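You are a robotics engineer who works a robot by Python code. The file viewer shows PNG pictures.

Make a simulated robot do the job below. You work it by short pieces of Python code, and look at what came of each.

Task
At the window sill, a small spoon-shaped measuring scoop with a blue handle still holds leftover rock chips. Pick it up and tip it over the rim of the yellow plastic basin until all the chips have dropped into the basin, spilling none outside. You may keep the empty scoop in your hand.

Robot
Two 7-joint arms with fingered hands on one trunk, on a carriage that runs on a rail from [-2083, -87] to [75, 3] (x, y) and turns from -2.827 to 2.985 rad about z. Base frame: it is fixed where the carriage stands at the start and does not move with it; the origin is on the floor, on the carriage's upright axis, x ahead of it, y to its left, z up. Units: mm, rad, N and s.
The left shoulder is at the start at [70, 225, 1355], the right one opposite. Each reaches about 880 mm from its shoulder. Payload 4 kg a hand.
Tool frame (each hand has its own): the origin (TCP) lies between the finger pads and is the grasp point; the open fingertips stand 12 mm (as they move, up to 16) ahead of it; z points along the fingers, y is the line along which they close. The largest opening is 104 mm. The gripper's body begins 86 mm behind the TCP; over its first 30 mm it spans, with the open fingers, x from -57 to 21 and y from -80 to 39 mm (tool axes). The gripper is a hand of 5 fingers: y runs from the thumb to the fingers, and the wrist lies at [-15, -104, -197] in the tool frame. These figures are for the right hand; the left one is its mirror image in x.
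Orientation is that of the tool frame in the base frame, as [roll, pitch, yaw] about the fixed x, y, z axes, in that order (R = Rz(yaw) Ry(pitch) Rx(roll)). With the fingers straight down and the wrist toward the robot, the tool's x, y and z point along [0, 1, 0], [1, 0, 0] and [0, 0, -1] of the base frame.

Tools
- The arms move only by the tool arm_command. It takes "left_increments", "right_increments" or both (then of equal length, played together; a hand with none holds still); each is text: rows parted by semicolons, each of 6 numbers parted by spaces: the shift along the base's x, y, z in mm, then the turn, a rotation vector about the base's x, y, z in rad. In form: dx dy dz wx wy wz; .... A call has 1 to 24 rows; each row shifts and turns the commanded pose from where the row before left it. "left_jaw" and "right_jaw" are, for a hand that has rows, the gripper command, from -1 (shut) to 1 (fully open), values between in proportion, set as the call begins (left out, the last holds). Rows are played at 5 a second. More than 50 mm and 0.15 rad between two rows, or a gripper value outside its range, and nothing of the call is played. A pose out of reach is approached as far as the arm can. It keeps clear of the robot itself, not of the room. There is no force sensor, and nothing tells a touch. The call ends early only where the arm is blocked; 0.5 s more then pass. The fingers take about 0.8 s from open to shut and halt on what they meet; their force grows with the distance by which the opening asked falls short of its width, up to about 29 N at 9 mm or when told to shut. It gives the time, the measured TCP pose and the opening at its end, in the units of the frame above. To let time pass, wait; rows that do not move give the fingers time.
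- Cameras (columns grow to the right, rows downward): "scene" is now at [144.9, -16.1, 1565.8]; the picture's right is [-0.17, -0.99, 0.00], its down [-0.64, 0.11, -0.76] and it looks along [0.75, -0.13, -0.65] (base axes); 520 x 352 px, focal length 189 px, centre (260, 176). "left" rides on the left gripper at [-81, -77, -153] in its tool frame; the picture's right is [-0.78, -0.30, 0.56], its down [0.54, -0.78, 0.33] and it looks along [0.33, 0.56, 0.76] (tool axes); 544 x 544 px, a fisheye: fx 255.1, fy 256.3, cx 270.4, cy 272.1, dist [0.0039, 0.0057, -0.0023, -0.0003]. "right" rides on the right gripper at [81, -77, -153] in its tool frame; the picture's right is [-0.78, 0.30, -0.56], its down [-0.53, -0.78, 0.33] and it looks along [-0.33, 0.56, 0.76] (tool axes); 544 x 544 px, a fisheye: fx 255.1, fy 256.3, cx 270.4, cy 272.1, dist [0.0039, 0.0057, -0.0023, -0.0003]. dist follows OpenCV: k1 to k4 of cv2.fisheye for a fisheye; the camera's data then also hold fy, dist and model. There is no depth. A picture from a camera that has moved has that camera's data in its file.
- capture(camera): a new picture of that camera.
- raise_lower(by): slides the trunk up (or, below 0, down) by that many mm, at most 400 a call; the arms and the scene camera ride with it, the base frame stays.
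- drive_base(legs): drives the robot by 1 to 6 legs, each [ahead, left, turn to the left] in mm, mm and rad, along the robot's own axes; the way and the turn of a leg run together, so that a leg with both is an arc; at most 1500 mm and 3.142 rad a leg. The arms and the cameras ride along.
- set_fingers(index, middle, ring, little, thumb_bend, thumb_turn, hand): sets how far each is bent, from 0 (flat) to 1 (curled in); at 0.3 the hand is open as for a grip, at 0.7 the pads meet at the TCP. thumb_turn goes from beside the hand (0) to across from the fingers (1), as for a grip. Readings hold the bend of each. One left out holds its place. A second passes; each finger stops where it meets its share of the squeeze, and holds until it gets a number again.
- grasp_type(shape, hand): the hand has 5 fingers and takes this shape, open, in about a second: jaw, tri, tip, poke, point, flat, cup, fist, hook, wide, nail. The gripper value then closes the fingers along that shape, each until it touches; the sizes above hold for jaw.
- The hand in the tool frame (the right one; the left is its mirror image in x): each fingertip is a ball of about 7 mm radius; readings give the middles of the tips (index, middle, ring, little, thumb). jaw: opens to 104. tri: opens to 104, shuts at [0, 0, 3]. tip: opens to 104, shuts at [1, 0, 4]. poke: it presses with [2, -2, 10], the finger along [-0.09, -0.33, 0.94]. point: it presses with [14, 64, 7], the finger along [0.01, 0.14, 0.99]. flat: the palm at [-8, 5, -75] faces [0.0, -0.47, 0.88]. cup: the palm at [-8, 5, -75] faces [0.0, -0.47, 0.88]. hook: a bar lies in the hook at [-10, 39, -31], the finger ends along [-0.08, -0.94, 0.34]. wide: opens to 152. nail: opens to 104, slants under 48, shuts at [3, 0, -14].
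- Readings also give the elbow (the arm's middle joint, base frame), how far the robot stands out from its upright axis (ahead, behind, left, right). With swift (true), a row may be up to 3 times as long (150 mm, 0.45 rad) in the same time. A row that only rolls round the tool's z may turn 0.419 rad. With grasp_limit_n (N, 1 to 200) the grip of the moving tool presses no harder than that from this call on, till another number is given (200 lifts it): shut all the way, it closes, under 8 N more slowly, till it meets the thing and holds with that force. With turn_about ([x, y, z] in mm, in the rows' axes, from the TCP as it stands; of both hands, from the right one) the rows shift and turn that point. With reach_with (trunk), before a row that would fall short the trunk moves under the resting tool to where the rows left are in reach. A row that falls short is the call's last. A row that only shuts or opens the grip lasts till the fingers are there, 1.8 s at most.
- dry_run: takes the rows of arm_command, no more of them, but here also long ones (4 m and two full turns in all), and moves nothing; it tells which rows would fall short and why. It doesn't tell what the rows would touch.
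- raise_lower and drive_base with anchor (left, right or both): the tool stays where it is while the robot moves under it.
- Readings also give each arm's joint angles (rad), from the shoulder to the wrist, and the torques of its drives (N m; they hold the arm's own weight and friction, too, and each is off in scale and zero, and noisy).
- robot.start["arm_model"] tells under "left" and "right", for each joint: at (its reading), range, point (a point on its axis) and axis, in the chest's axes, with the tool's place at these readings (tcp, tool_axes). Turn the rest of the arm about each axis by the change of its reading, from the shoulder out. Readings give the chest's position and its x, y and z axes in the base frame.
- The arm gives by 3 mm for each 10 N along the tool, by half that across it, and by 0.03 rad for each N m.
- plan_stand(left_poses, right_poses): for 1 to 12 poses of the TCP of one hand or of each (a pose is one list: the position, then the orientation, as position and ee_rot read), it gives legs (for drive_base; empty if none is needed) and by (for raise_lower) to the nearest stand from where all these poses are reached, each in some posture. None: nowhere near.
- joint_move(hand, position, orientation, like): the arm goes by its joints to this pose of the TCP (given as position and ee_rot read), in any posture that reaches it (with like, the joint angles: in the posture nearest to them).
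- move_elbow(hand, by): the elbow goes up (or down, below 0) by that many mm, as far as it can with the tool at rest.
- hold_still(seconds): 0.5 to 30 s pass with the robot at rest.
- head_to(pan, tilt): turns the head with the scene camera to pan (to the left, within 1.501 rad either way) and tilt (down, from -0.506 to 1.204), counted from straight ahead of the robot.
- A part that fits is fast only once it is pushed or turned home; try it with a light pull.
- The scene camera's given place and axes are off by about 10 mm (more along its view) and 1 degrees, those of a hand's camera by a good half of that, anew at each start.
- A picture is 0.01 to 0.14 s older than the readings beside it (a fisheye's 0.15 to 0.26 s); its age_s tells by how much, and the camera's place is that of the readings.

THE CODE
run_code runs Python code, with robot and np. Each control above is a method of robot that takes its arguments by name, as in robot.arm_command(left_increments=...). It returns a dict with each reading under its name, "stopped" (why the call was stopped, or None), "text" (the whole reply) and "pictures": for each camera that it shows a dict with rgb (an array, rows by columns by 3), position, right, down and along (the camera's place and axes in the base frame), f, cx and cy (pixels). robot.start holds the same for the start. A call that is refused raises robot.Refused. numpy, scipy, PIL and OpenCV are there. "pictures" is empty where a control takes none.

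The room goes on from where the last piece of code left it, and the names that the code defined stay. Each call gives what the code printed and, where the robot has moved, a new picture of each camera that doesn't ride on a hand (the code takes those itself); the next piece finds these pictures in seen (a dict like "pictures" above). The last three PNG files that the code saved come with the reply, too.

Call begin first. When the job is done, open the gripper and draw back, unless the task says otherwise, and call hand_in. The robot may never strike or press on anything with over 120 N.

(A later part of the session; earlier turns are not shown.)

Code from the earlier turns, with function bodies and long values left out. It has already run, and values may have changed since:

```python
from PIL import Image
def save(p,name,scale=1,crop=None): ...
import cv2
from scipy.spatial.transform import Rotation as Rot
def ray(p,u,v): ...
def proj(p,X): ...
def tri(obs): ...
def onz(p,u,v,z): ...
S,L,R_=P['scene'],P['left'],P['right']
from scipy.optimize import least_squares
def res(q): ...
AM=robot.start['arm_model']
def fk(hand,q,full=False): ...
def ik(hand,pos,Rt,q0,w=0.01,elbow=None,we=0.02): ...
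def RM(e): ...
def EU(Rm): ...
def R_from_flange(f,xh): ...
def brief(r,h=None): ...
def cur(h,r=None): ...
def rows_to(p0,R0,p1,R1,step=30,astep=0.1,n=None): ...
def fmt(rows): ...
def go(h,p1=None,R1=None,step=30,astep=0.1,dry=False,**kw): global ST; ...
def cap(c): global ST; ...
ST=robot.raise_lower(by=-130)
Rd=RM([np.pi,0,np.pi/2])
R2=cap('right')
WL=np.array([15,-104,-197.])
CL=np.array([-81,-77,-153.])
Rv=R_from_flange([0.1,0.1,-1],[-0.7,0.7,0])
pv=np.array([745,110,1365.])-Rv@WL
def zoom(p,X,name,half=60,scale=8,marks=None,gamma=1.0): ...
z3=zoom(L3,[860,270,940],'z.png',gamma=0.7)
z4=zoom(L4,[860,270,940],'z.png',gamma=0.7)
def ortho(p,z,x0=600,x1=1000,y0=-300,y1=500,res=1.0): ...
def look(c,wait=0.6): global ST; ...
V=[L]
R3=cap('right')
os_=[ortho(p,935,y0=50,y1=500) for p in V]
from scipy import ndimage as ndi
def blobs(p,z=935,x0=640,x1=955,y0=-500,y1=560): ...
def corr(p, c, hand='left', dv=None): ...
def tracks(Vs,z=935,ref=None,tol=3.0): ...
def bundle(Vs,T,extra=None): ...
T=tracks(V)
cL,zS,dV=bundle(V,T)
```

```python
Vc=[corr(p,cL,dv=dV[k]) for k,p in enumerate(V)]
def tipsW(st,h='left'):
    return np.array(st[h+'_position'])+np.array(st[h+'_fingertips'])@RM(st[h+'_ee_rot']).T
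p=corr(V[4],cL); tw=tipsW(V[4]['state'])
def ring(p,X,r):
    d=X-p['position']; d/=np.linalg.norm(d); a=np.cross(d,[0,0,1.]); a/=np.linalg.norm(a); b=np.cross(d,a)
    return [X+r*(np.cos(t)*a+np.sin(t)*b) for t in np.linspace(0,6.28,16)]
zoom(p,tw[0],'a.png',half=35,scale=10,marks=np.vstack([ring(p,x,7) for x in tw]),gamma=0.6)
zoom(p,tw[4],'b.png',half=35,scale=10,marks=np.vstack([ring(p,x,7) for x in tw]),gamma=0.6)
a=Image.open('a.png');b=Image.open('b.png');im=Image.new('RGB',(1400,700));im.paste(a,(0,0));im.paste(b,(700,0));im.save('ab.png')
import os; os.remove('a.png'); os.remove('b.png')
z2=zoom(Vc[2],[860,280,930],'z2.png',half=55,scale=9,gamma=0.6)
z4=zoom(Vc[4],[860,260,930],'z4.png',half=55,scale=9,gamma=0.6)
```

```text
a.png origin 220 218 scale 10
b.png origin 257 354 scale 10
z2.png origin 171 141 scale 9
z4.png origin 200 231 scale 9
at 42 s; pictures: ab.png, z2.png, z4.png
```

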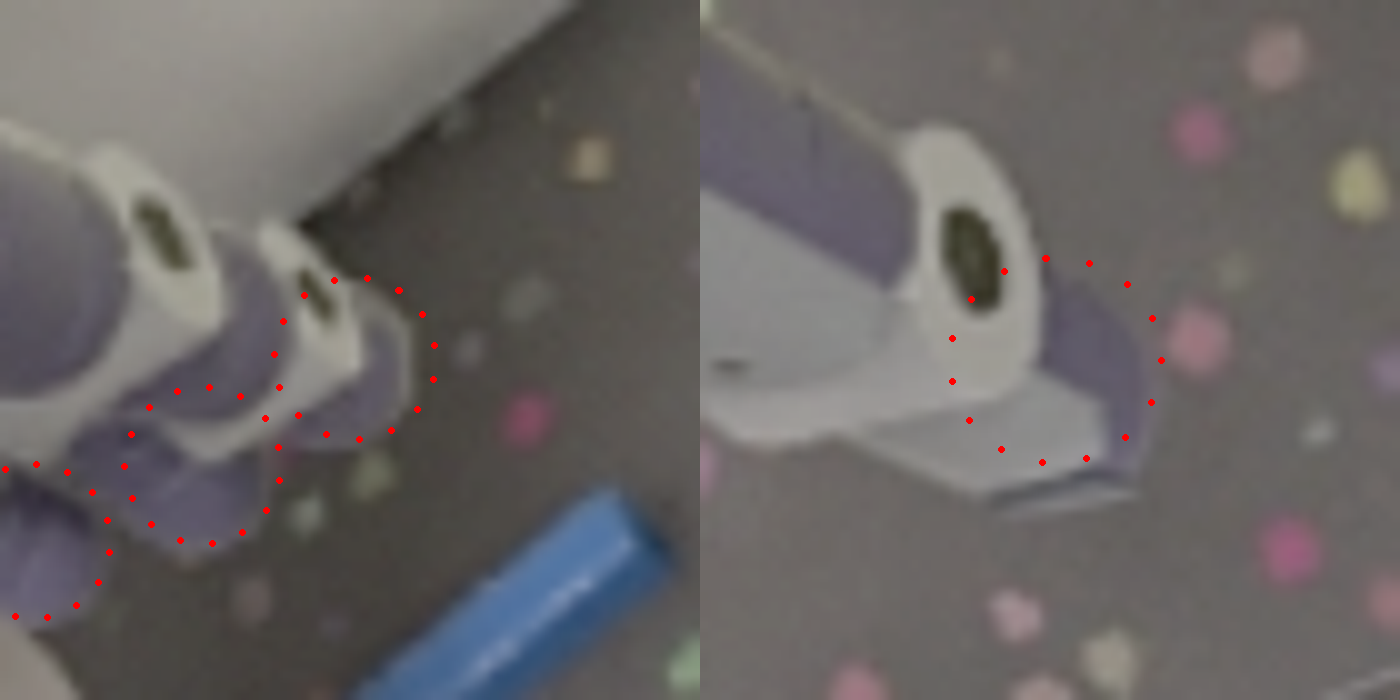

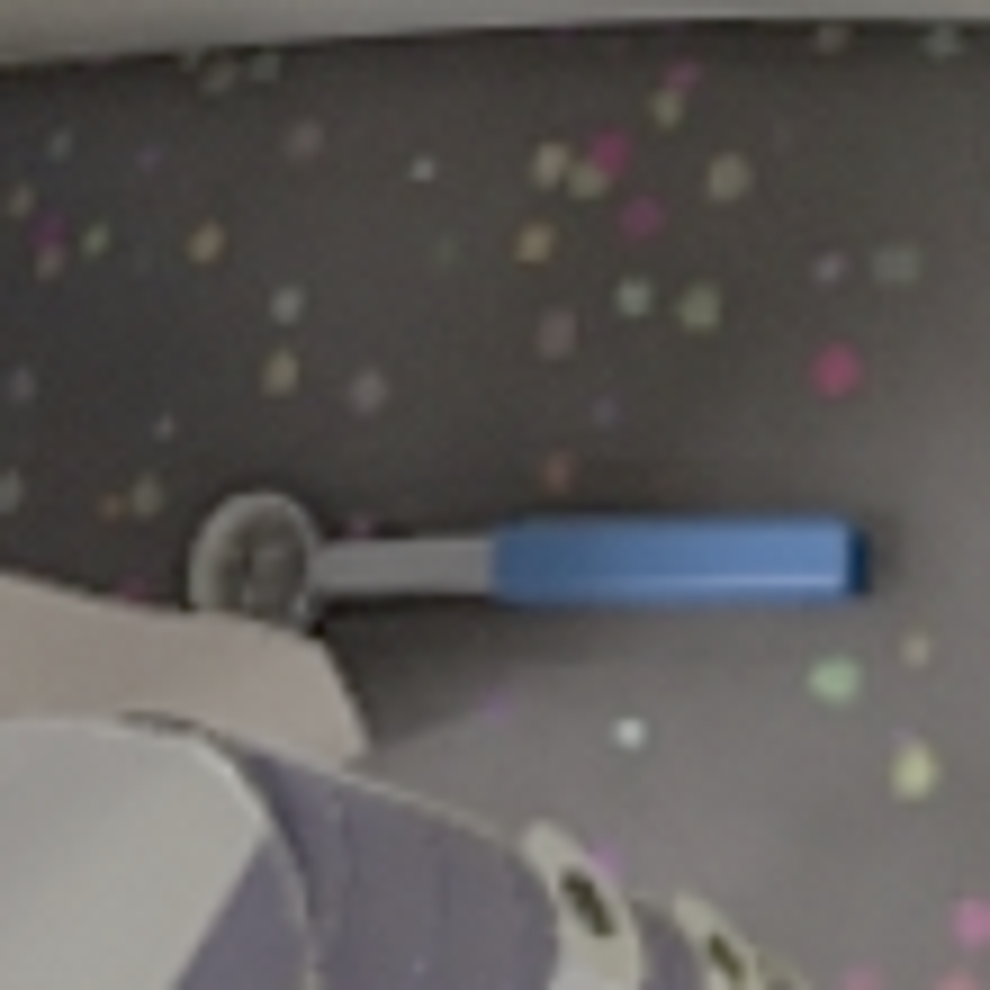

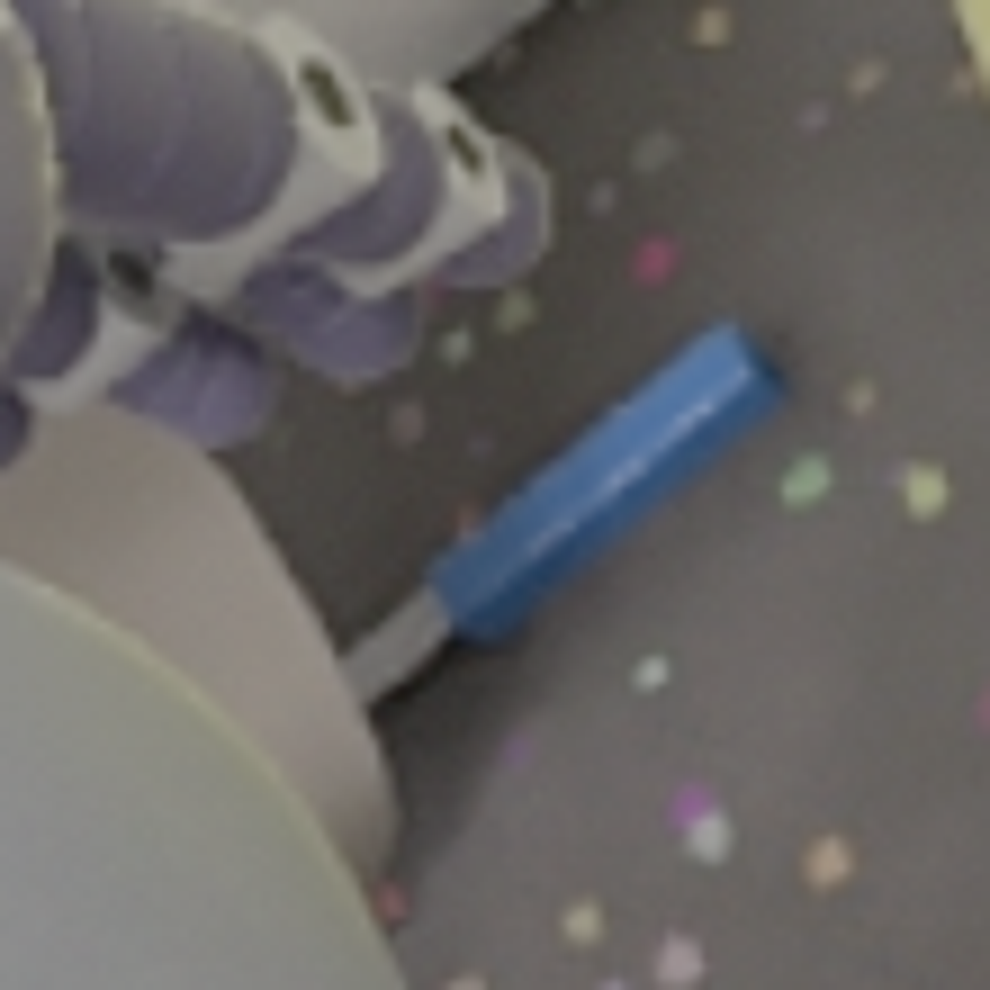

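```python
print('end far top',tri([z2(843,520),z4(727,322)]))
print('end near top',tri([z2(843,586),z4(758,370)]))
print('front far top',tri([z2(497,527),z4(428,578)]))
print('front near top',tri([z2(495,592),z4(457,620)]))
print('end near bottom on sill',onz(*z4(785,388),zS), onz(*z2(866,594),zS),'front near bottom',onz(*z4(488,642),zS))
for z in (930,934):
  print('bowl',[onz(*z2(*q),z) for q in [(262,492),(190,575),(322,560),(256,567)]])
  print('neck',[onz(*z2(*q),z) for q in [(330,542),(330,595),(490,535),(490,592)]])
print('curtain corner', onz(*z2(368,752),zS), onz(*z4(400,840),zS),tri([z2(368,752),z4(399,840)]), tri([z2(322,645),z4(365,710)]))
# basin
def rimfit(Vs):
    pts=[]
    for p in Vs:
        a=np.asarray(p['rgb']).astype(int)
        m=((a[...,1]-a[...,2]>30)&(a[...,1]>=a[...,0]-12)&(a[...,1]>80)).astype(np.uint8)
        n,lab,st,_=cv2.connectedComponentsWithStats(m); k=1+st[1:,4].argmax()
        c=max(cv2.findContours((lab==k).astype(np.uint8),cv2.RETR_EXTERNAL,cv2.CHAIN_APPROX_NONE)[0],key=len)[::8,0]
        for u,v in c:
            if np.hypot(u-270,v-272)<285 and 3<u<540: pts.append((p,u,v))
    f=lambda q:[np.hypot(*(onz(p,u,v,q[2])[:2]-q[:2]))-q[3] for p,u,v in pts]
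    o=least_squares(f,[775,-44,1030,174],loss='cauchy',f_scale=2); return o.x,np.median(np.abs(o.fun))
print(rimfit(Vc))
os_=[ortho(p,zS,y0=50,y1=500) for p in Vc]
Image.fromarray(np.vstack([np.hstack(os_[:3]),np.hstack(os_[3:5]+[os_[0]*0])])).save('o.png')
```

```text
end far top (array([863.924, 206.527, 933.301]), [0.5, 0.5])
end near top (array([852.091, 204.474, 932.973]), [0.3, 0.3])
front far top (array([854.809, 279.365, 931.908]), [0.2, 0.2])
front near top (array([841.974, 274.817, 934.711]), [0.3, 0.3])
end near bottom on sill [854.177 205.398 920.507] [852.509 205.239 920.507] front near bottom [843.412 277.982 920.507]
bowl [array([857.039, 338.771, 930.   ]), array([838.122, 353.797, 930.   ]), array([844.396, 320.303, 930.   ]), array([841.389, 336.719, 930.   ])]
neck [array([848.228, 319.143, 930.   ]), array([837.533, 316.739, 930.   ]), array([853.281, 281.586, 930.   ]), array([842.206, 279.181, 930.   ])]
bowl [array([856.593, 335.701, 934.   ]), array([837.873, 350.57 , 934.   ]), array([844.081, 317.424, 934.   ]), array([841.105, 333.669, 934.   ])]
neck [array([847.874, 316.277, 934.   ]), array([837.289, 313.897, 934.   ]), array([852.875, 279.109, 934.   ]), array([841.914, 276.729, 934.   ])]
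curtain corner [807.367 307.186 920.507] [817.37  308.537 920.507] (array([807.649, 296.093, 938.05 ]), [0.5, 0.5]) (array([826.142, 292.231, 954.346]), [5.7, 5.7])
(array([ 769.835,  -47.698, 1038.164,  175.554]), np.float64(0.6772366616834802))
at 42 s; pictures: o.png
```

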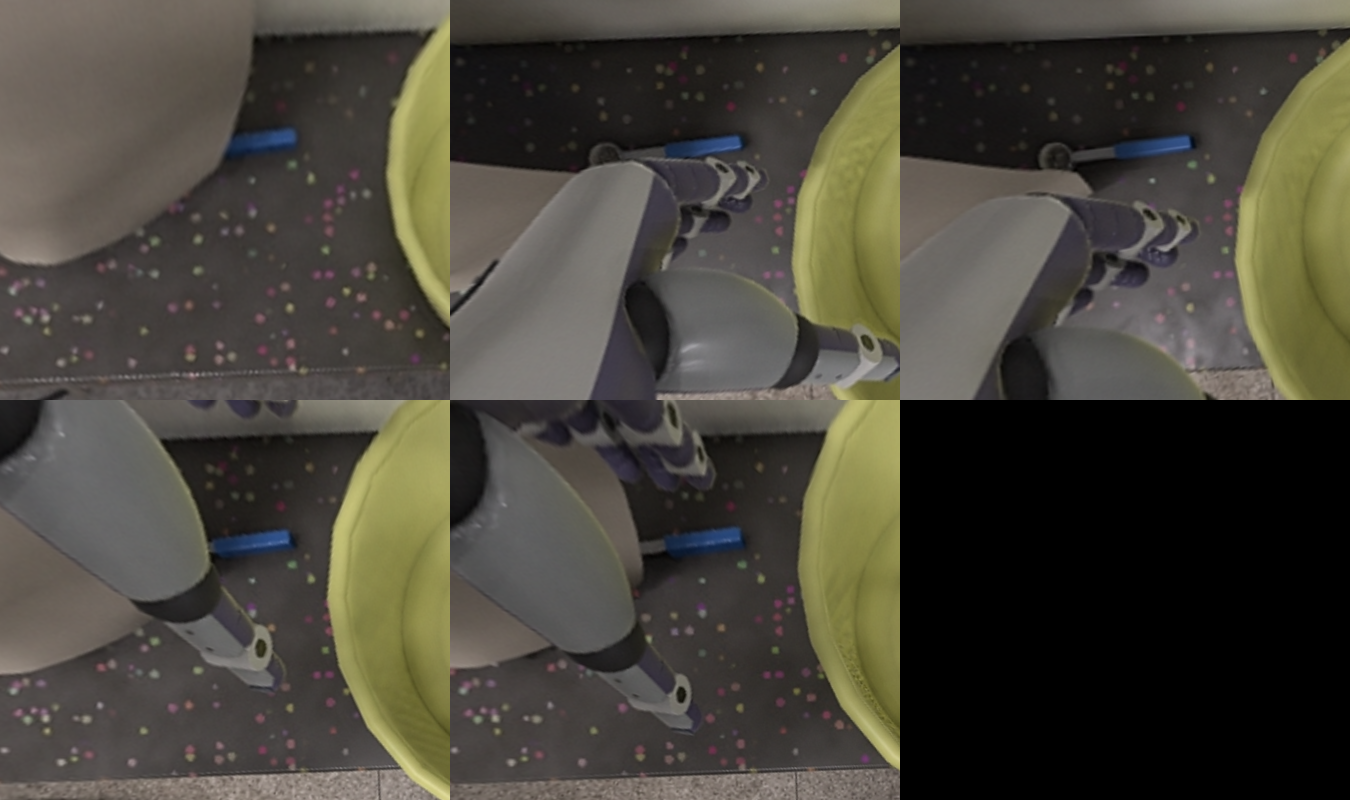

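```python
def mont(ps,name,scale=1.3,gamma=0.8):
    ims=[Image.fromarray(((np.asarray(p['rgb'])/255.)**gamma*255).astype(np.uint8)).resize((int(544*scale),)*2,Image.LANCZOS) for p in ps]
    im=Image.new('RGB',(ims[0].width*len(ims),ims[0].height))
    for i,a in enumerate(ims): im.paste(a,(i*a.width,0))
    im.save(name)
# silhouette points (2x picture coordinates read before)
sil={'V0':(Vc[0],[(212,72),(350,165),(450,252),(560,355),(620,412),(655,452),(668,495)]),
     'V1':(Vc[1],[(15,315),(100,345),(200,383),(280,418),(330,440)]),
     'V4':(Vc[4],[(15,315),(150,380),(300,460),(440,558),(480,615)]),
     'R':(R3,[(62,230),(200,345),(330,462),(400,520),(462,577),(478,620)])}
import matplotlib; matplotlib.use('Agg'); import matplotlib.pyplot as plt
fig,ax=plt.subplots(2,3,figsize=(15,10))
for a,z in zip(ax.ravel(),[950,1000,1050,1100,1150,1200]):
    for k,(p,pts) in sil.items():
        for (u,v) in [pts]if 0 else []: pass
        Q=np.array([onz(p,u/2-.5,v/2-.5,z) for u,v in pts if (ray(p,u/2-.5,v/2-.5)[1][2]<-0.02)])
        a.plot(Q[:,1],Q[:,0],'.-',label=k)
    a.set_xlim(450,150);a.set_ylim(700,1000);a.set_title(str(z));a.grid();a.legend()
plt.savefig('c.png',dpi=80)
```

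```text
Traceback (most recent call last):
  File "code21", line 12, in <module>
    import matplotlib; matplotlib.use('Agg'); import matplotlib.pyplot as plt
    ^^^^^^^^^^^^^^^^^
ModuleNotFoundError: No module named 'matplotlib'
at 42 s; pictures: none, as the robot has not moved
```

```python
def onax(p,u,v,ax,val):
    o,d=ray(p,u,v); return o+d*(val-o[ax])/d[ax]
for k,(p,pts) in sil.items():
    print(k,p['position'])
    for u,v in pts:
        if k=='V1': print('  ',onax(p,u/2-.5,v/2-.5,1,280),onax(p,u/2-.5,v/2-.5,1,300))
        else: print('  ',onax(p,u/2-.5,v/2-.5,0,820),onax(p,u/2-.5,v/2-.5,0,835))
```

```text
V0 [ 501.246  197.636 1528.606]
   [ 820.     250.931 1593.716] [ 835.     253.439 1596.78 ]
   [ 820.     243.414 1492.267] [ 835.     245.569 1490.557]
   [ 820.     241.291 1405.643] [ 835.     243.345 1399.856]
   [ 820.     236.215 1282.313] [ 835.     238.031 1270.723]
   [ 820.     229.693 1190.015] [ 835.     231.201 1174.082]
   [ 820.     227.902 1112.069] [ 835.     229.327 1092.467]
   [ 820.     246.837 1031.511] [ 835.     249.152 1008.119]
V1 [ 818.777   64.687 1289.325]
   [ 829.547  280.    1244.085] [ 830.548  300.    1239.883]
   [ 829.927  280.    1203.325] [ 830.963  300.    1195.337]
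   [ 829.79   280.    1146.328] [ 830.812  300.    1133.045]
   [ 827.635  280.    1086.571] [ 828.458  300.    1067.737]
   [ 825.897  280.    1038.454] [ 826.559  300.    1015.151]
V4 [ 640.238   88.773 1241.833]
   [ 820.     230.615 1299.447] [ 835.     242.451 1304.255]
   [ 820.     226.127 1232.626] [ 835.     237.588 1231.858]
   [ 820.     225.647 1154.173] [ 835.     237.068 1146.858]
   [ 820.     242.536 1042.835] [ 835.     255.367 1026.23 ]
   [820.    276.76  966.664] [835.    292.446 943.703]
R [ 442.5 -183.3 1329.3]
   [ 820.     234.925 1680.509] [ 835.     251.543 1694.464]
   [ 820.     209.877 1448.069] [ 835.     225.5   1452.788]
   [ 820.     206.612 1261.848] [ 835.     222.105 1259.168]
   [ 820.     202.697 1161.985] [ 835.     218.034 1155.336]
   [ 820.     208.215 1056.869] [ 835.     223.772 1046.044]
   [820.    251.65  983.464] [835.    268.932 969.722]
at 42 s; pictures: none, as the robot has not moved
```

```python
Z='0 0 0 0 0 0'
def jaw(v,h='left',n=3,**kw):
    global ST
    ST=robot.arm_command(**{h+'_increments':'; '.join([Z]*n),h+'_jaw':v},**kw); return ST
go('left',[630,235,1030],Rd)
for shape in ['tri','tip']:
    ST=robot.grasp_type(shape=shape,hand='left')
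    print(shape,ST['left_grip_width'],ST['left_bend'],ST['left_fingertips'])
    for v in [-0.3,-0.5,-0.75]:
        jaw(v); print(v,ST['left_grip_width'],ST['left_bend'],ST['left_fingertips'])
jaw(-0.3)
V.append(look('left')); R4=cap('right'); brief(ST)
save(V[-1],'l.png',2); save(R4,'r.png',2)
```

```text
tri 102.0 [0.31, 0.3, 0.93, 0.92, 0.3, 0.97] [[-7.3, 58.0, 3.6], [9.3, 59.2, 4.5], [25.0, -8.0, -51.0], [35.6, -8.4, -54.8], [-0.6, -58.5, 1.7]]
-0.3 38.0 [0.56, 0.57, 0.95, 0.96, 0.55, 1.0] [[-9.3, 25.3, 3.4], [8.7, 24.7, 3.1], [25.3, -7.5, -54.5], [35.5, -7.7, -62.6], [-0.1, -26.5, 3.1]]
-0.5 25.6 [0.6, 0.6, 0.95, 0.96, 0.6, 1.0] [[-7.7, 19.7, 3.8], [9.8, 19.5, 3.7], [25.3, -7.5, -54.5], [35.5, -7.7, -62.6], [0.2, -21.4, 2.2]]
-0.75 13.6 [0.65, 0.65, 0.95, 0.96, 0.65, 1.0] [[-8.7, 14.3, 5.0], [9.0, 13.9, 4.3], [25.3, -7.5, -54.5], [35.5, -7.7, -62.6], [-0.2, -14.8, 2.9]]
tip 99.4 [0.31, 0.91, 0.95, 0.96, 0.33, 0.97] [[-0.1, 57.5, 3.1], [8.6, -4.5, -42.2], [24.1, -6.6, -54.3], [35.5, -7.7, -62.6], [0.1, -58.1, 1.9]]
-0.3 36.2 [0.56, 0.93, 0.95, 0.96, 0.56, 1.0] [[0.7, 25.4, 3.9], [8.7, -4.1, -47.0], [25.2, -6.7, -54.3], [35.5, -7.7, -62.6], [0.0, -26.3, 3.0]]
-0.5 25.1 [0.6, 0.93, 0.95, 0.96, 0.62, 1.0] [[0.3, 18.5, 3.3], [8.7, -4.1, -47.0], [25.1, -6.9, -56.1], [37.1, -7.0, -62.6], [0.1, -20.3, 2.8]]
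-0.75 10.5 [0.65, 0.93, 0.95, 0.96, 0.66, 1.0] [[-1.0, 13.2, 5.1], [8.7, -4.1, -47.0], [25.1, -6.9, -56.1], [36.2, -7.7, -62.5], [2.1, -14.6, 2.6]]
stopped: None clock 56.9
left [630.7, 233.6, 1032.9] [3.14, -0.001, 1.57] w 33.8 q [1.253, 0.974, -1.168, 2.005, 0.932, -1.4, 0.976] elb [335.5, 496.8, 1168.7]
right [544.5, -78.2, 1213.3] [-3.136, -1.319, 1.328] w 103.7 q [0.499, 0.213, -0.003, 2.45, 0.789, -1.51, 1.424] elb [315.8, -295.9, 942.8]
chest [68.8, 2.8, 1224.9] [72.4, 4.5, 0.003]
at 57 s; pictures: scene, l.png, r.png
```

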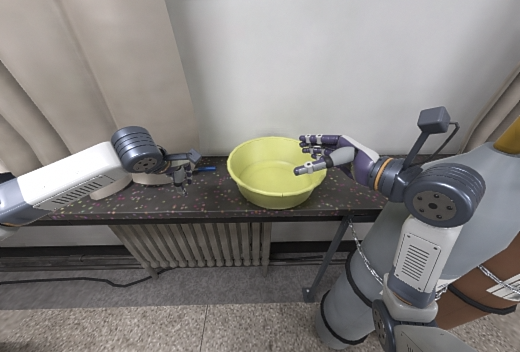

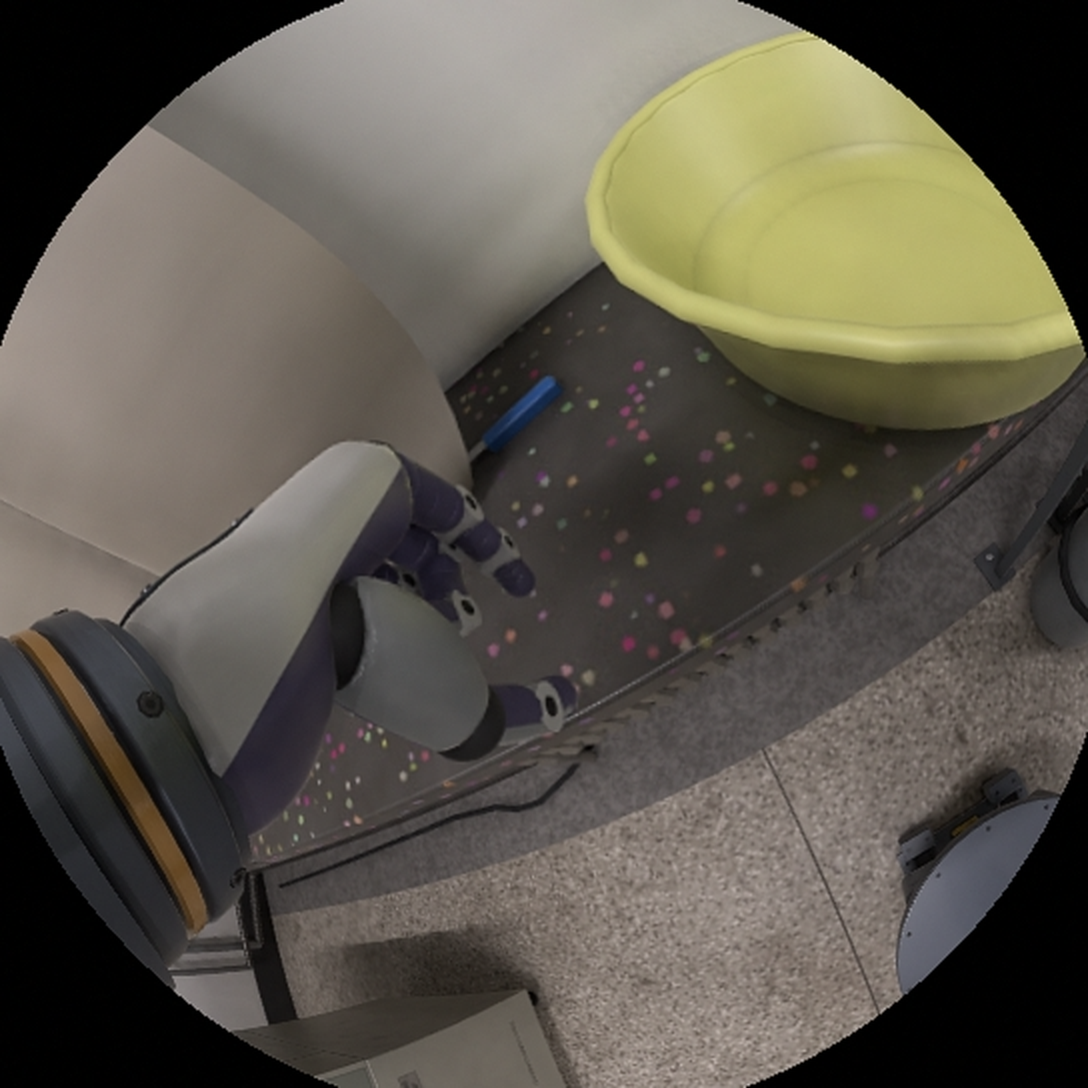

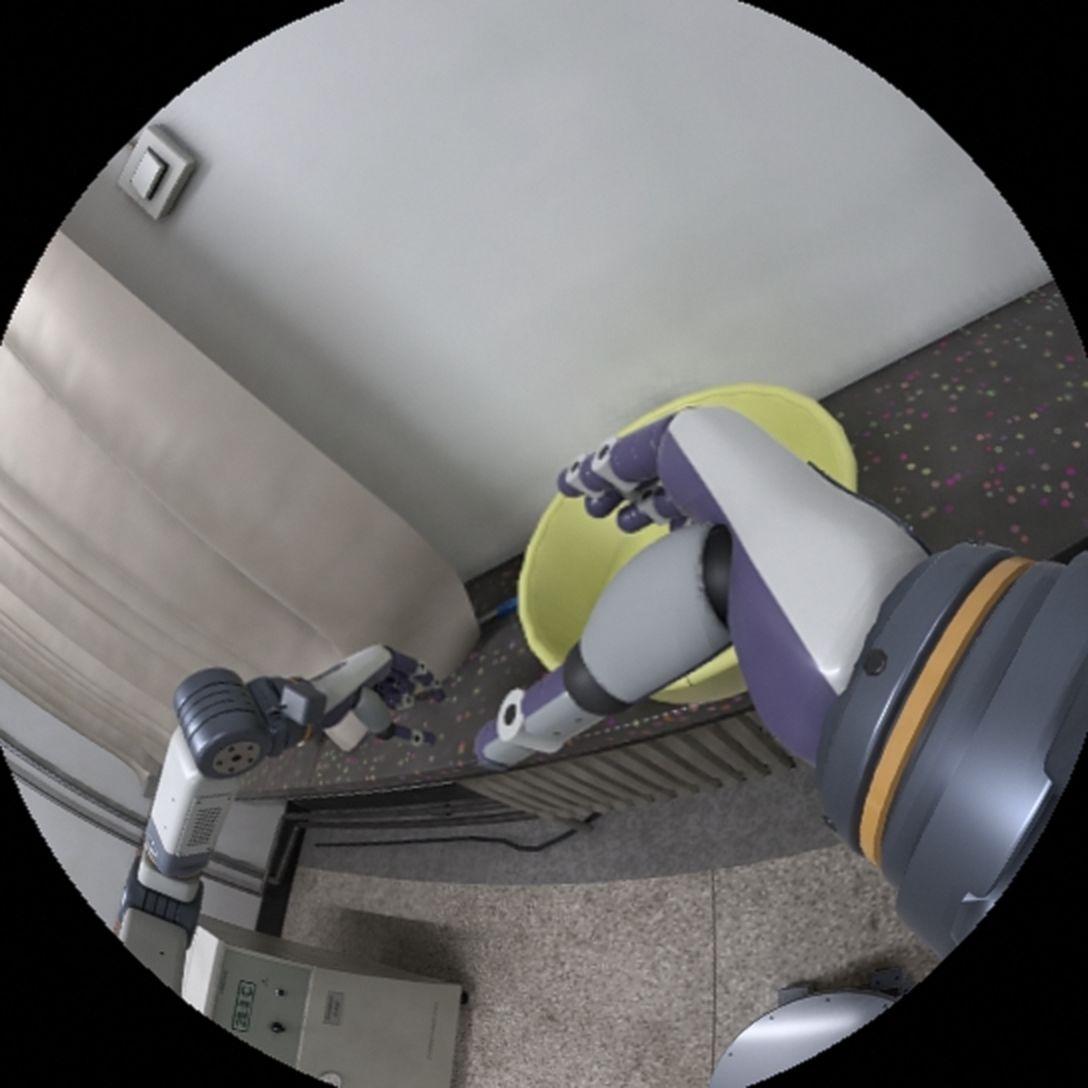

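```python
p=corr(V[5],cL)
for u,v in [(150,127),(230,176),(300,228),(350,272),(390,316),(425,365),(452,412),(468,455),(472,485)]:
    print(onax(p,u/2-.5,v/2-.5,0,829),onax(p,u/2-.5,v/2-.5,0,815))
hd=np.array([-0.132,0.991,0]);hd/=np.linalg.norm(hd); nd=np.array([hd[1],-hd[0],0])
def Rg(al,hd=hd):
    nd=np.array([hd[1],-hd[0],0]); a=np.radians(al); up=np.array([0,0,1.])
    return np.stack([np.cos(a)*hd+np.sin(a)*up,nd,np.sin(a)*hd-np.cos(a)*up],1)
go('left',[650,220,1060],Rg(-20)); V.append(look('left')); brief(ST,'left')
go('left',[720,170,1100],Rg(20)); V.append(look('left')); brief(ST,'left')
go('left',[850,150,1090],Rg(20),dry=True)
mont(V[-2:],'m.png')
```

```text
[ 829.     236.322 1249.888] [ 815.     232.102 1246.549]
[ 829.     233.362 1196.911] [ 815.     229.29  1196.224]
[ 829.     233.25  1148.169] [ 815.     229.184 1149.921]
[ 829.     235.523 1109.315] [ 815.     231.343 1113.012]
[ 829.     241.293 1072.069] [ 815.     236.824 1077.63 ]
[ 829.     252.16  1030.556] [ 815.     247.147 1038.196]
[829.    267.064 988.35 ] [815.    261.305 998.102]
[829.    287.292 948.544] [815.    280.521 960.288]
[829.    307.246 921.426] [815.    299.476 934.527]
stopped: None clock 58.9
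left [651.2, 220.4, 1058.3] [3.141, 0.352, 1.698] w 33.8 q [1.178, 1.026, -1.038, 1.953, 1.068, -1.203, 1.126] elb [319.3, 509.0, 1159.9]
chest [68.8, 2.8, 1224.9] [72.4, 4.5, 0.003]
stopped: None clock 62.1
left [717.7, 169.5, 1098.5] [3.14, -0.353, 1.709] w 33.8 q [1.539, 0.466, -1.34, 1.529, 0.791, -1.765, 0.916] elb [448.5, 363.3, 1219.5]
chest [68.8, 1.8, 1226.2] [72.4, 4.5, 0.003]
every row is in reach
left fingertips at the last pose, as now bent (base frame): [[876.0, 154.0, 1085.0], [848.0, 142.0, 1137.0], [843.0, 154.0, 1151.0], [841.0, 162.0, 1160.0], [825.0, 148.0, 1087.0]]
at 62 s; pictures: scene, m.png
```

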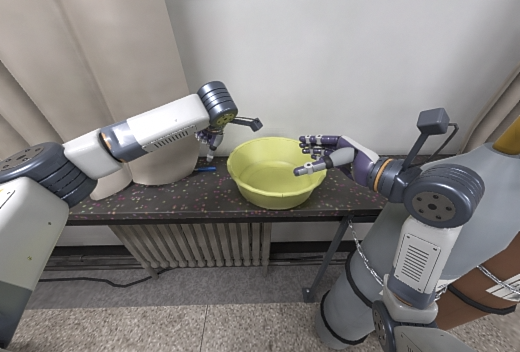

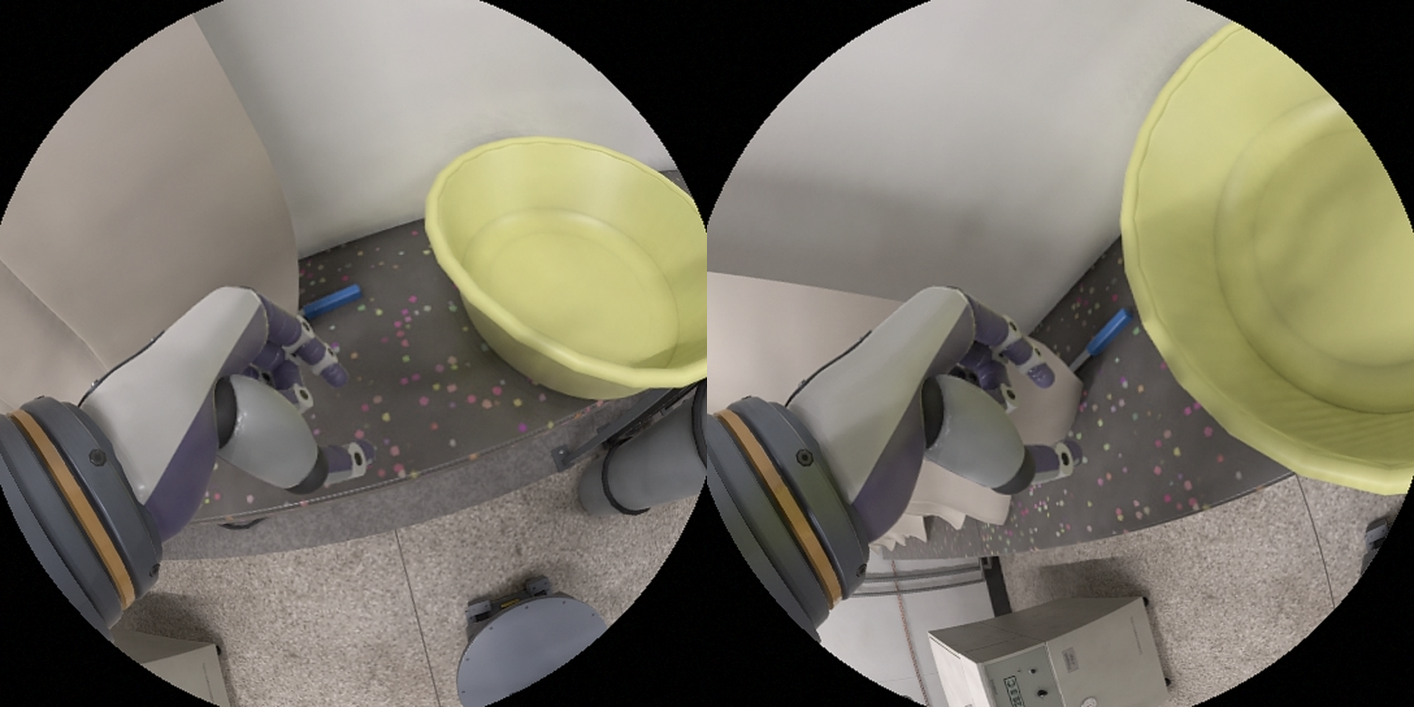

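```python
Vt=[corr(p,cL) for p in V]
T=tracks(Vt,z=zS); print(len(T))
cL,zS,dV=bundle(V,T)
Vc=[corr(p,cL,dv=dV[k]) for k,p in enumerate(V)]
print(rimfit(Vc))
def bluemask(p):
    a=np.asarray(p['rgb']).astype(float)
    return (a[...,2]-a[...,0])/(a.sum(2)+30)
def boxpts(q,zs):
    x,y,yaw,Lh,W,H=q; h=np.array([-np.sin(yaw),np.cos(yaw),0]); n=np.array([h[1],-h[0],0])
    return np.array([np.array([x,y,zs])+h*a*Lh+n*b*W/2+[0,0,c*H] for a in(0,1) for b in(-1,1) for c in(0,1)])
hq=[858,205.5,0.132,72,13,13]
ims=[]
for k in [2,3,4,5,6,7]:
    zoom(Vc[k],[853,240,927],'t.png',half=28,scale=8,marks=boxpts(hq,zS),gamma=0.7); ims.append(np.asarray(Image.open('t.png')))
os.remove('t.png')
Image.fromarray(np.vstack([np.hstack(ims[:3]),np.hstack(ims[3:])])).save('m.png')
```

```text
5 58 43 [ 1.053 -1.067]
4 56 50 [-0.319  0.241]
3 53 48 [-0.46   0.991]
7 48 42 [1.526 2.014]
6 45 41 [0.276 0.758]
2 43 32 [ 0.056 -1.187]
1 41 37 [0.499 1.457]
90
c [-3.227 -4.107  1.103  0.    -0.003 -0.01 ] z 918.5468938047912 sd [1.187 1.184 1.431 0.001 0.001 0.003 1.385] rms 0.27560998330827974
[[-0.104  0.218  0.079 -0.19   0.228 -0.667]
 [ 0.175  0.873 -0.338  0.592 -0.196  0.081]
 [ 0.013 -1.228  0.151 -0.738  0.03  -0.64 ]
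 [-0.121  0.445 -0.267  0.178 -0.083  1.089]
 [-0.252 -0.071 -0.146 -0.281  0.242 -0.512]
 [ 0.186 -1.032  0.243 -1.623 -0.599  1.049]
 [-0.049  0.377  0.046  0.928  0.806 -0.426]
 [ 0.152  0.419  0.232  0.81  -0.432 -0.046]]
(array([ 770.904,  -48.713, 1036.926,  176.01 ]), np.float64(0.8985792017211054))
t.png origin 217 174 scale 8
t.png origin 234 296 scale 8
t.png origin 238 256 scale 8
t.png origin 232 178 scale 8
t.png origin 227 203 scale 8
t.png origin 280 227 scale 8
at 62 s; pictures: m.png
```

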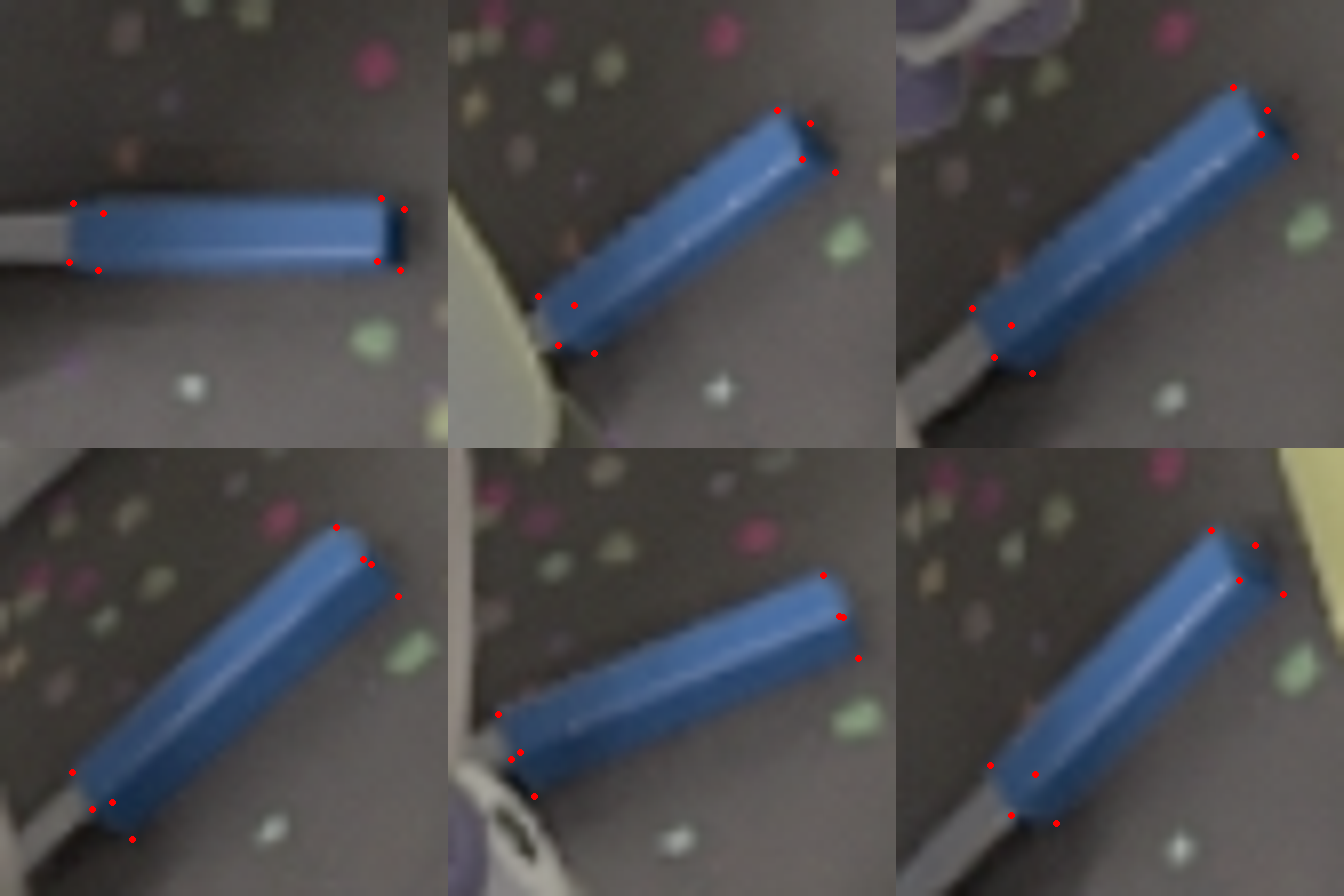

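```python
zS=919.0
RG=Rot.from_rotvec(-hd*np.radians(3)).as_matrix()@Rg(25)
print(RG)
G=np.array([858,205.5,0])+22*hd; G[2]=zS+11.5
print(G,'cam',G+RG@CL,'wrist',G+RG@WL)
jaw(-0.38)
go('left',G-150*RG[:,2],RG)
go('left',G,RG,dry=True)
p=look('left'); V.append(p); R5=cap('right'); brief(ST); print(ST['left_fingertips'])
mont([p,R5],'m.png',1.5)
```

```text
[[-0.142  0.99  -0.009]
 [ 0.895  0.132  0.425]
 [ 0.422  0.052 -0.905]]
[855.095 227.307 930.5  ] cam [ 791.686   79.57  1030.76 ] wrist [ 751.753  143.266 1109.686]
every row is in reach
left fingertips at the last pose, as now bent (base frame): [[877.0, 231.0, 930.0], [849.0, 214.0, 979.0], [844.0, 224.0, 993.0], [842.0, 231.0, 1003.0], [831.0, 225.0, 929.0]]
stopped: None clock 65.1
left [856.4, 162.7, 1064.0] [3.086, -0.436, 1.727] w 31.1 q [1.553, 0.098, -1.422, 0.7, 0.684, -1.375, 0.635] elb [477.2, 242.3, 1220.5]
right [544.8, -78.3, 1213.8] [-3.136, -1.319, 1.328] w 103.7 q [0.499, 0.213, -0.003, 2.45, 0.789, -1.51, 1.426] elb [313.2, -293.1, 943.7]
chest [67.6, 3.6, 1222.6] [72.4, 4.5, 0.003]
[[0.0, 23.0, 3.4], [8.7, -4.1, -47.0], [25.1, -6.9, -56.1], [36.2, -7.7, -62.5], [0.0, -24.2, 3.5]]
at 65 s; pictures: scene, m.png
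```

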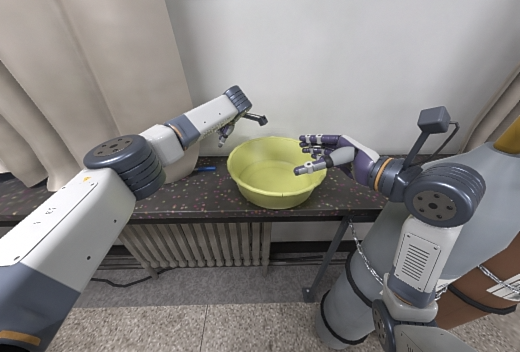

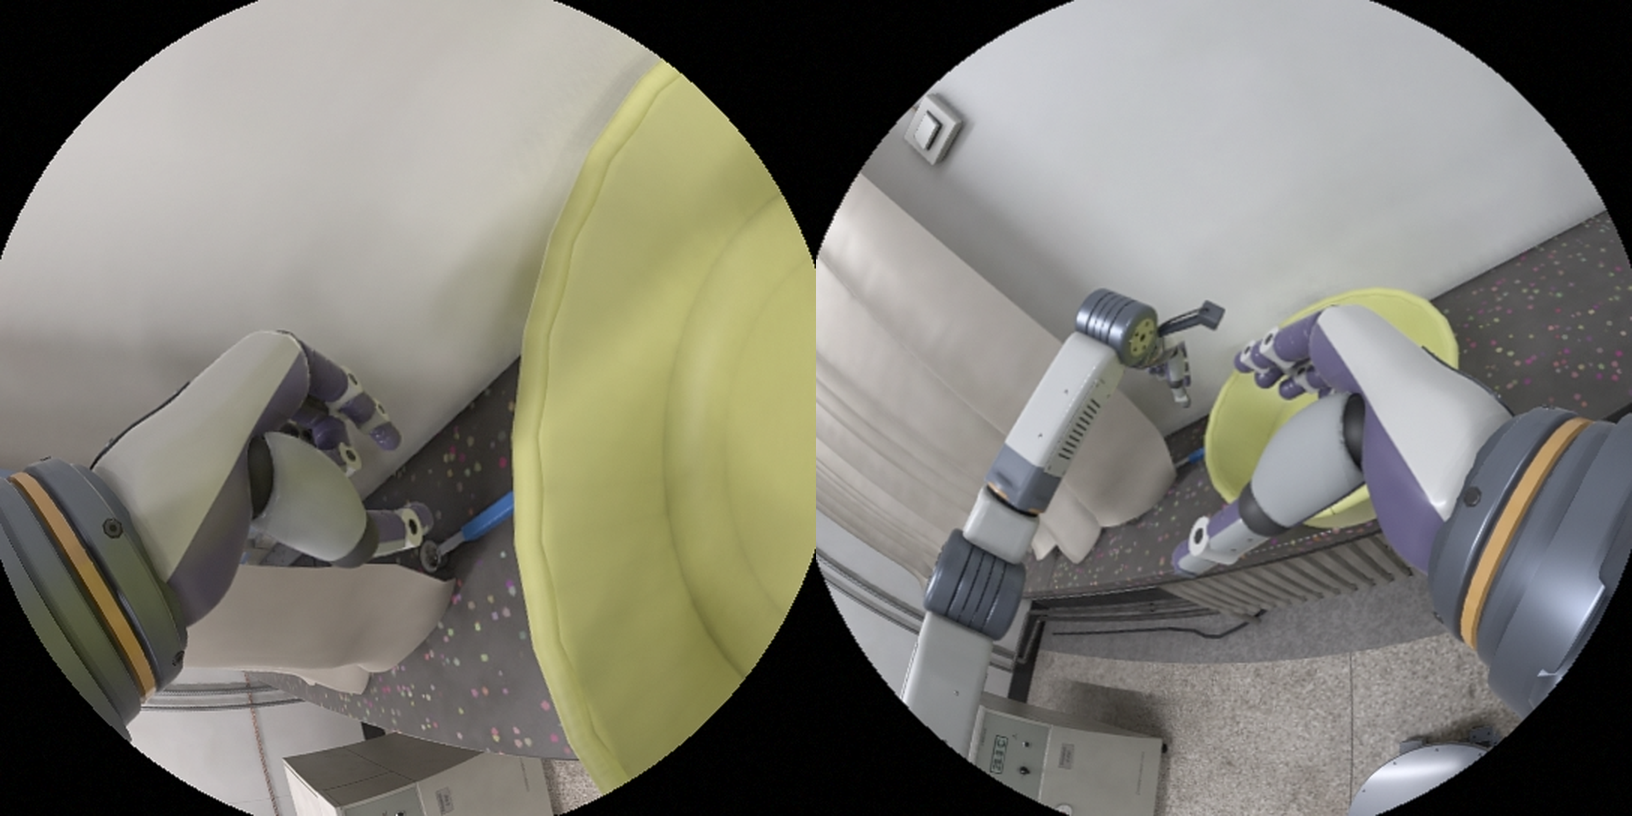

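```python
def fkw(st,h='left'):
    m=AM[h]; q=st[h+'_joint angles']; Rm=np.eye(3); t=np.zeros(3); pts=[]; axs=[]
    for i in range(7):
        a=np.array(m['axis'][i]); a/=np.linalg.norm(a); p=np.array(m['point'][i])
        pts.append(Rm@p+t); axs.append(Rm@a)
        Ri=Rot.from_rotvec(a*(q[i]-m['at'][i])).as_matrix()
        t=t+Rm@(p-Ri@p); Rm=Rm@Ri
    C=np.array(st['chest axes']).T; c=np.array(st['chest position'])
    return np.array(pts)@C.T+c,np.array(axs)@C.T
def circ(c,a,r,n=24):
    a=a/np.linalg.norm(a); u=np.cross(a,[0.3,0.2,1]); u/=np.linalg.norm(u); v=np.cross(a,u)
    return np.array([c+r*(np.cos(t)*u+np.sin(t)*v) for t in np.linspace(0,2*np.pi,n,endpoint=False)])
def cambox(st,s=15,d=25):
    Rt=RM(st['left_ee_rot']); o=np.array(st['left_position'])+Rt@CL
    r_,d_,a_=[Rt@np.array(x) for x in([-0.78,-0.30,0.56],[0.54,-0.78,0.33],[0.33,0.56,0.76])]
    return np.array([o+i*s*r_+j*s*d_-k*d*a_ for i in(-1,1) for j in(-1,1) for k in(0,1)])
ims=[]
for p in [R3,R4,R5]:
    pts,axs=fkw(p['state'])
    mk=np.vstack([circ(pts[5]+s*42*axs[5],axs[5],40) for s in(-1,1)]+[cambox(p['state'])])
    zoom(p,pts[5]+[30,-30,-30],'t.png',half=50,scale=6,marks=mk,gamma=0.7); ims.append(np.asarray(Image.open('t.png')))
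os.remove('t.png')
Image.fromarray(np.hstack(ims)).save('m.png')
```

```text
t.png origin 89 237 scale 6
t.png origin 82 312 scale 6
t.png origin 177 169 scale 6
at 65 s; pictures: m.png
```

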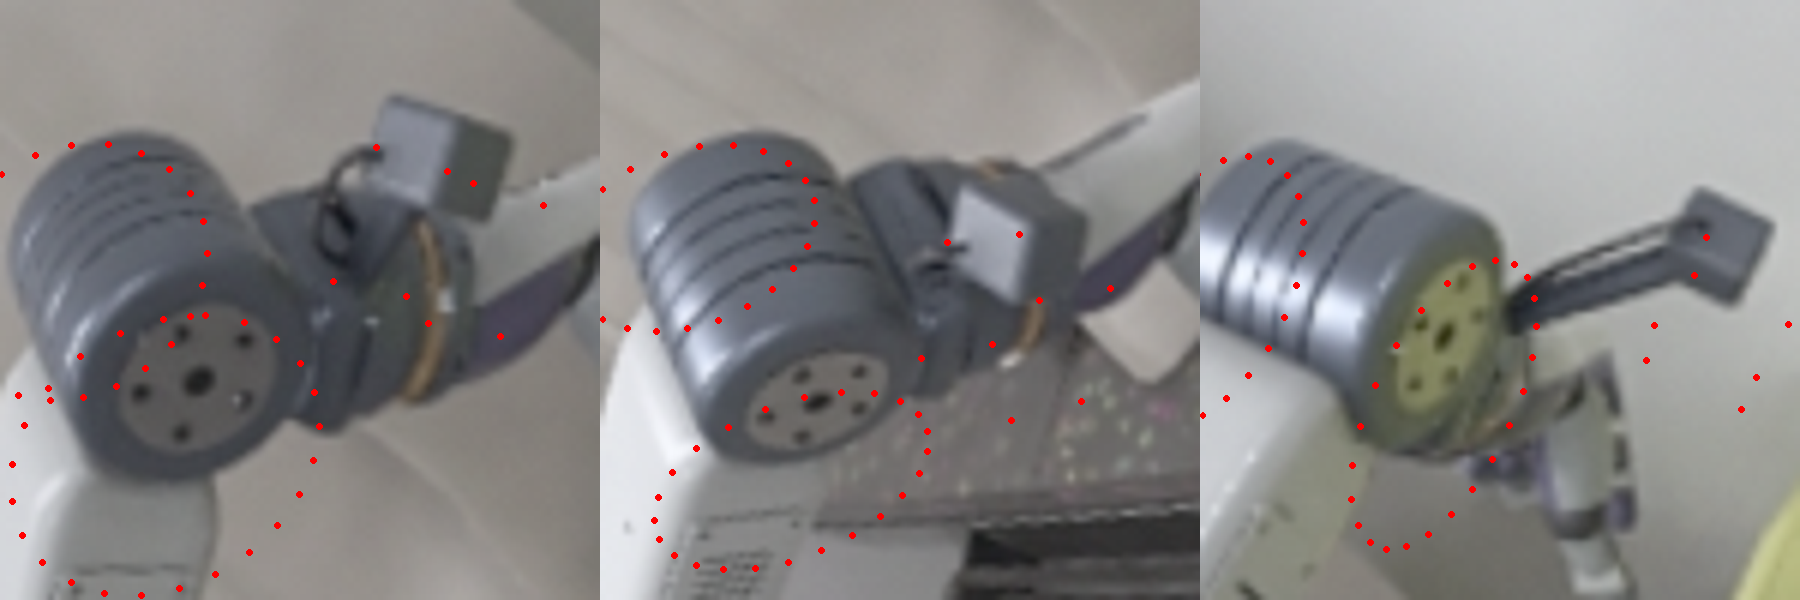

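```python
CR=np.array([81,-77,-153.])
ST=robot.grasp_type(shape='fist',hand='right')
Ro=R_from_flange([0.6,0.8,0.0],[0.05,0,1])
po=np.array([480,140,1055.])-Ro@CR
print(po, po+Ro@[-58,41,-12])
go('right',po,Ro,dry=True)
```

```text
[554.429 294.928 975.272] [593.549 284.338 915.719]
every row is in reach
right fingertips at the last pose, as now bent (base frame): [[548.0, 238.0, 981.0], [547.0, 239.0, 965.0], [542.0, 237.0, 950.0], [542.0, 233.0, 938.0], [576.0, 273.0, 995.0]]
at 67 s; pictures: scene
```

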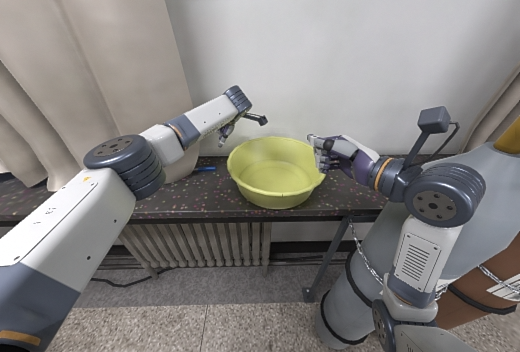

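```python
go('right',[505,100,1060],Ro); brief(ST)
if not ST['stopped'] and ST['right_elbow'][1]>-420:
    go('right',po,Ro); brief(ST)
R6=look('right'); save(R6,'r.png',2)
```

```text
stopped: None clock 68.8
left [856.6, 162.3, 1064.0] [3.086, -0.436, 1.727] w 31.1 q [1.552, 0.096, -1.422, 0.702, 0.684, -1.374, 0.637] elb [480.5, 241.2, 1220.7]
right [505.9, 101.4, 1058.9] [-0.946, -1.533, -0.627] w 0.2 q [0.077, 0.192, -0.579, 2.176, 0.637, -0.59, 1.272] elb [182.7, -274.1, 891.1]
chest [68.3, 3.2, 1224.1] [72.4, 4.6, 0.003]
stopped: None clock 72.1
left [856.7, 162.8, 1063.8] [3.086, -0.436, 1.727] w 31.1 q [1.552, 0.098, -1.422, 0.7, 0.684, -1.374, 0.635] elb [478.3, 241.8, 1221.0]
right [552.5, 290.7, 973.4] [-0.931, -1.531, -0.633] w 0.2 q [0.496, -0.028, -1.121, 1.471, -0.546, -0.25, 2.578] elb [304.7, -195.2, 931.3]
chest [68.2, 3.5, 1224.1] [72.4, 4.6, 0.003]
at 73 s; pictures: scene, r.png
```

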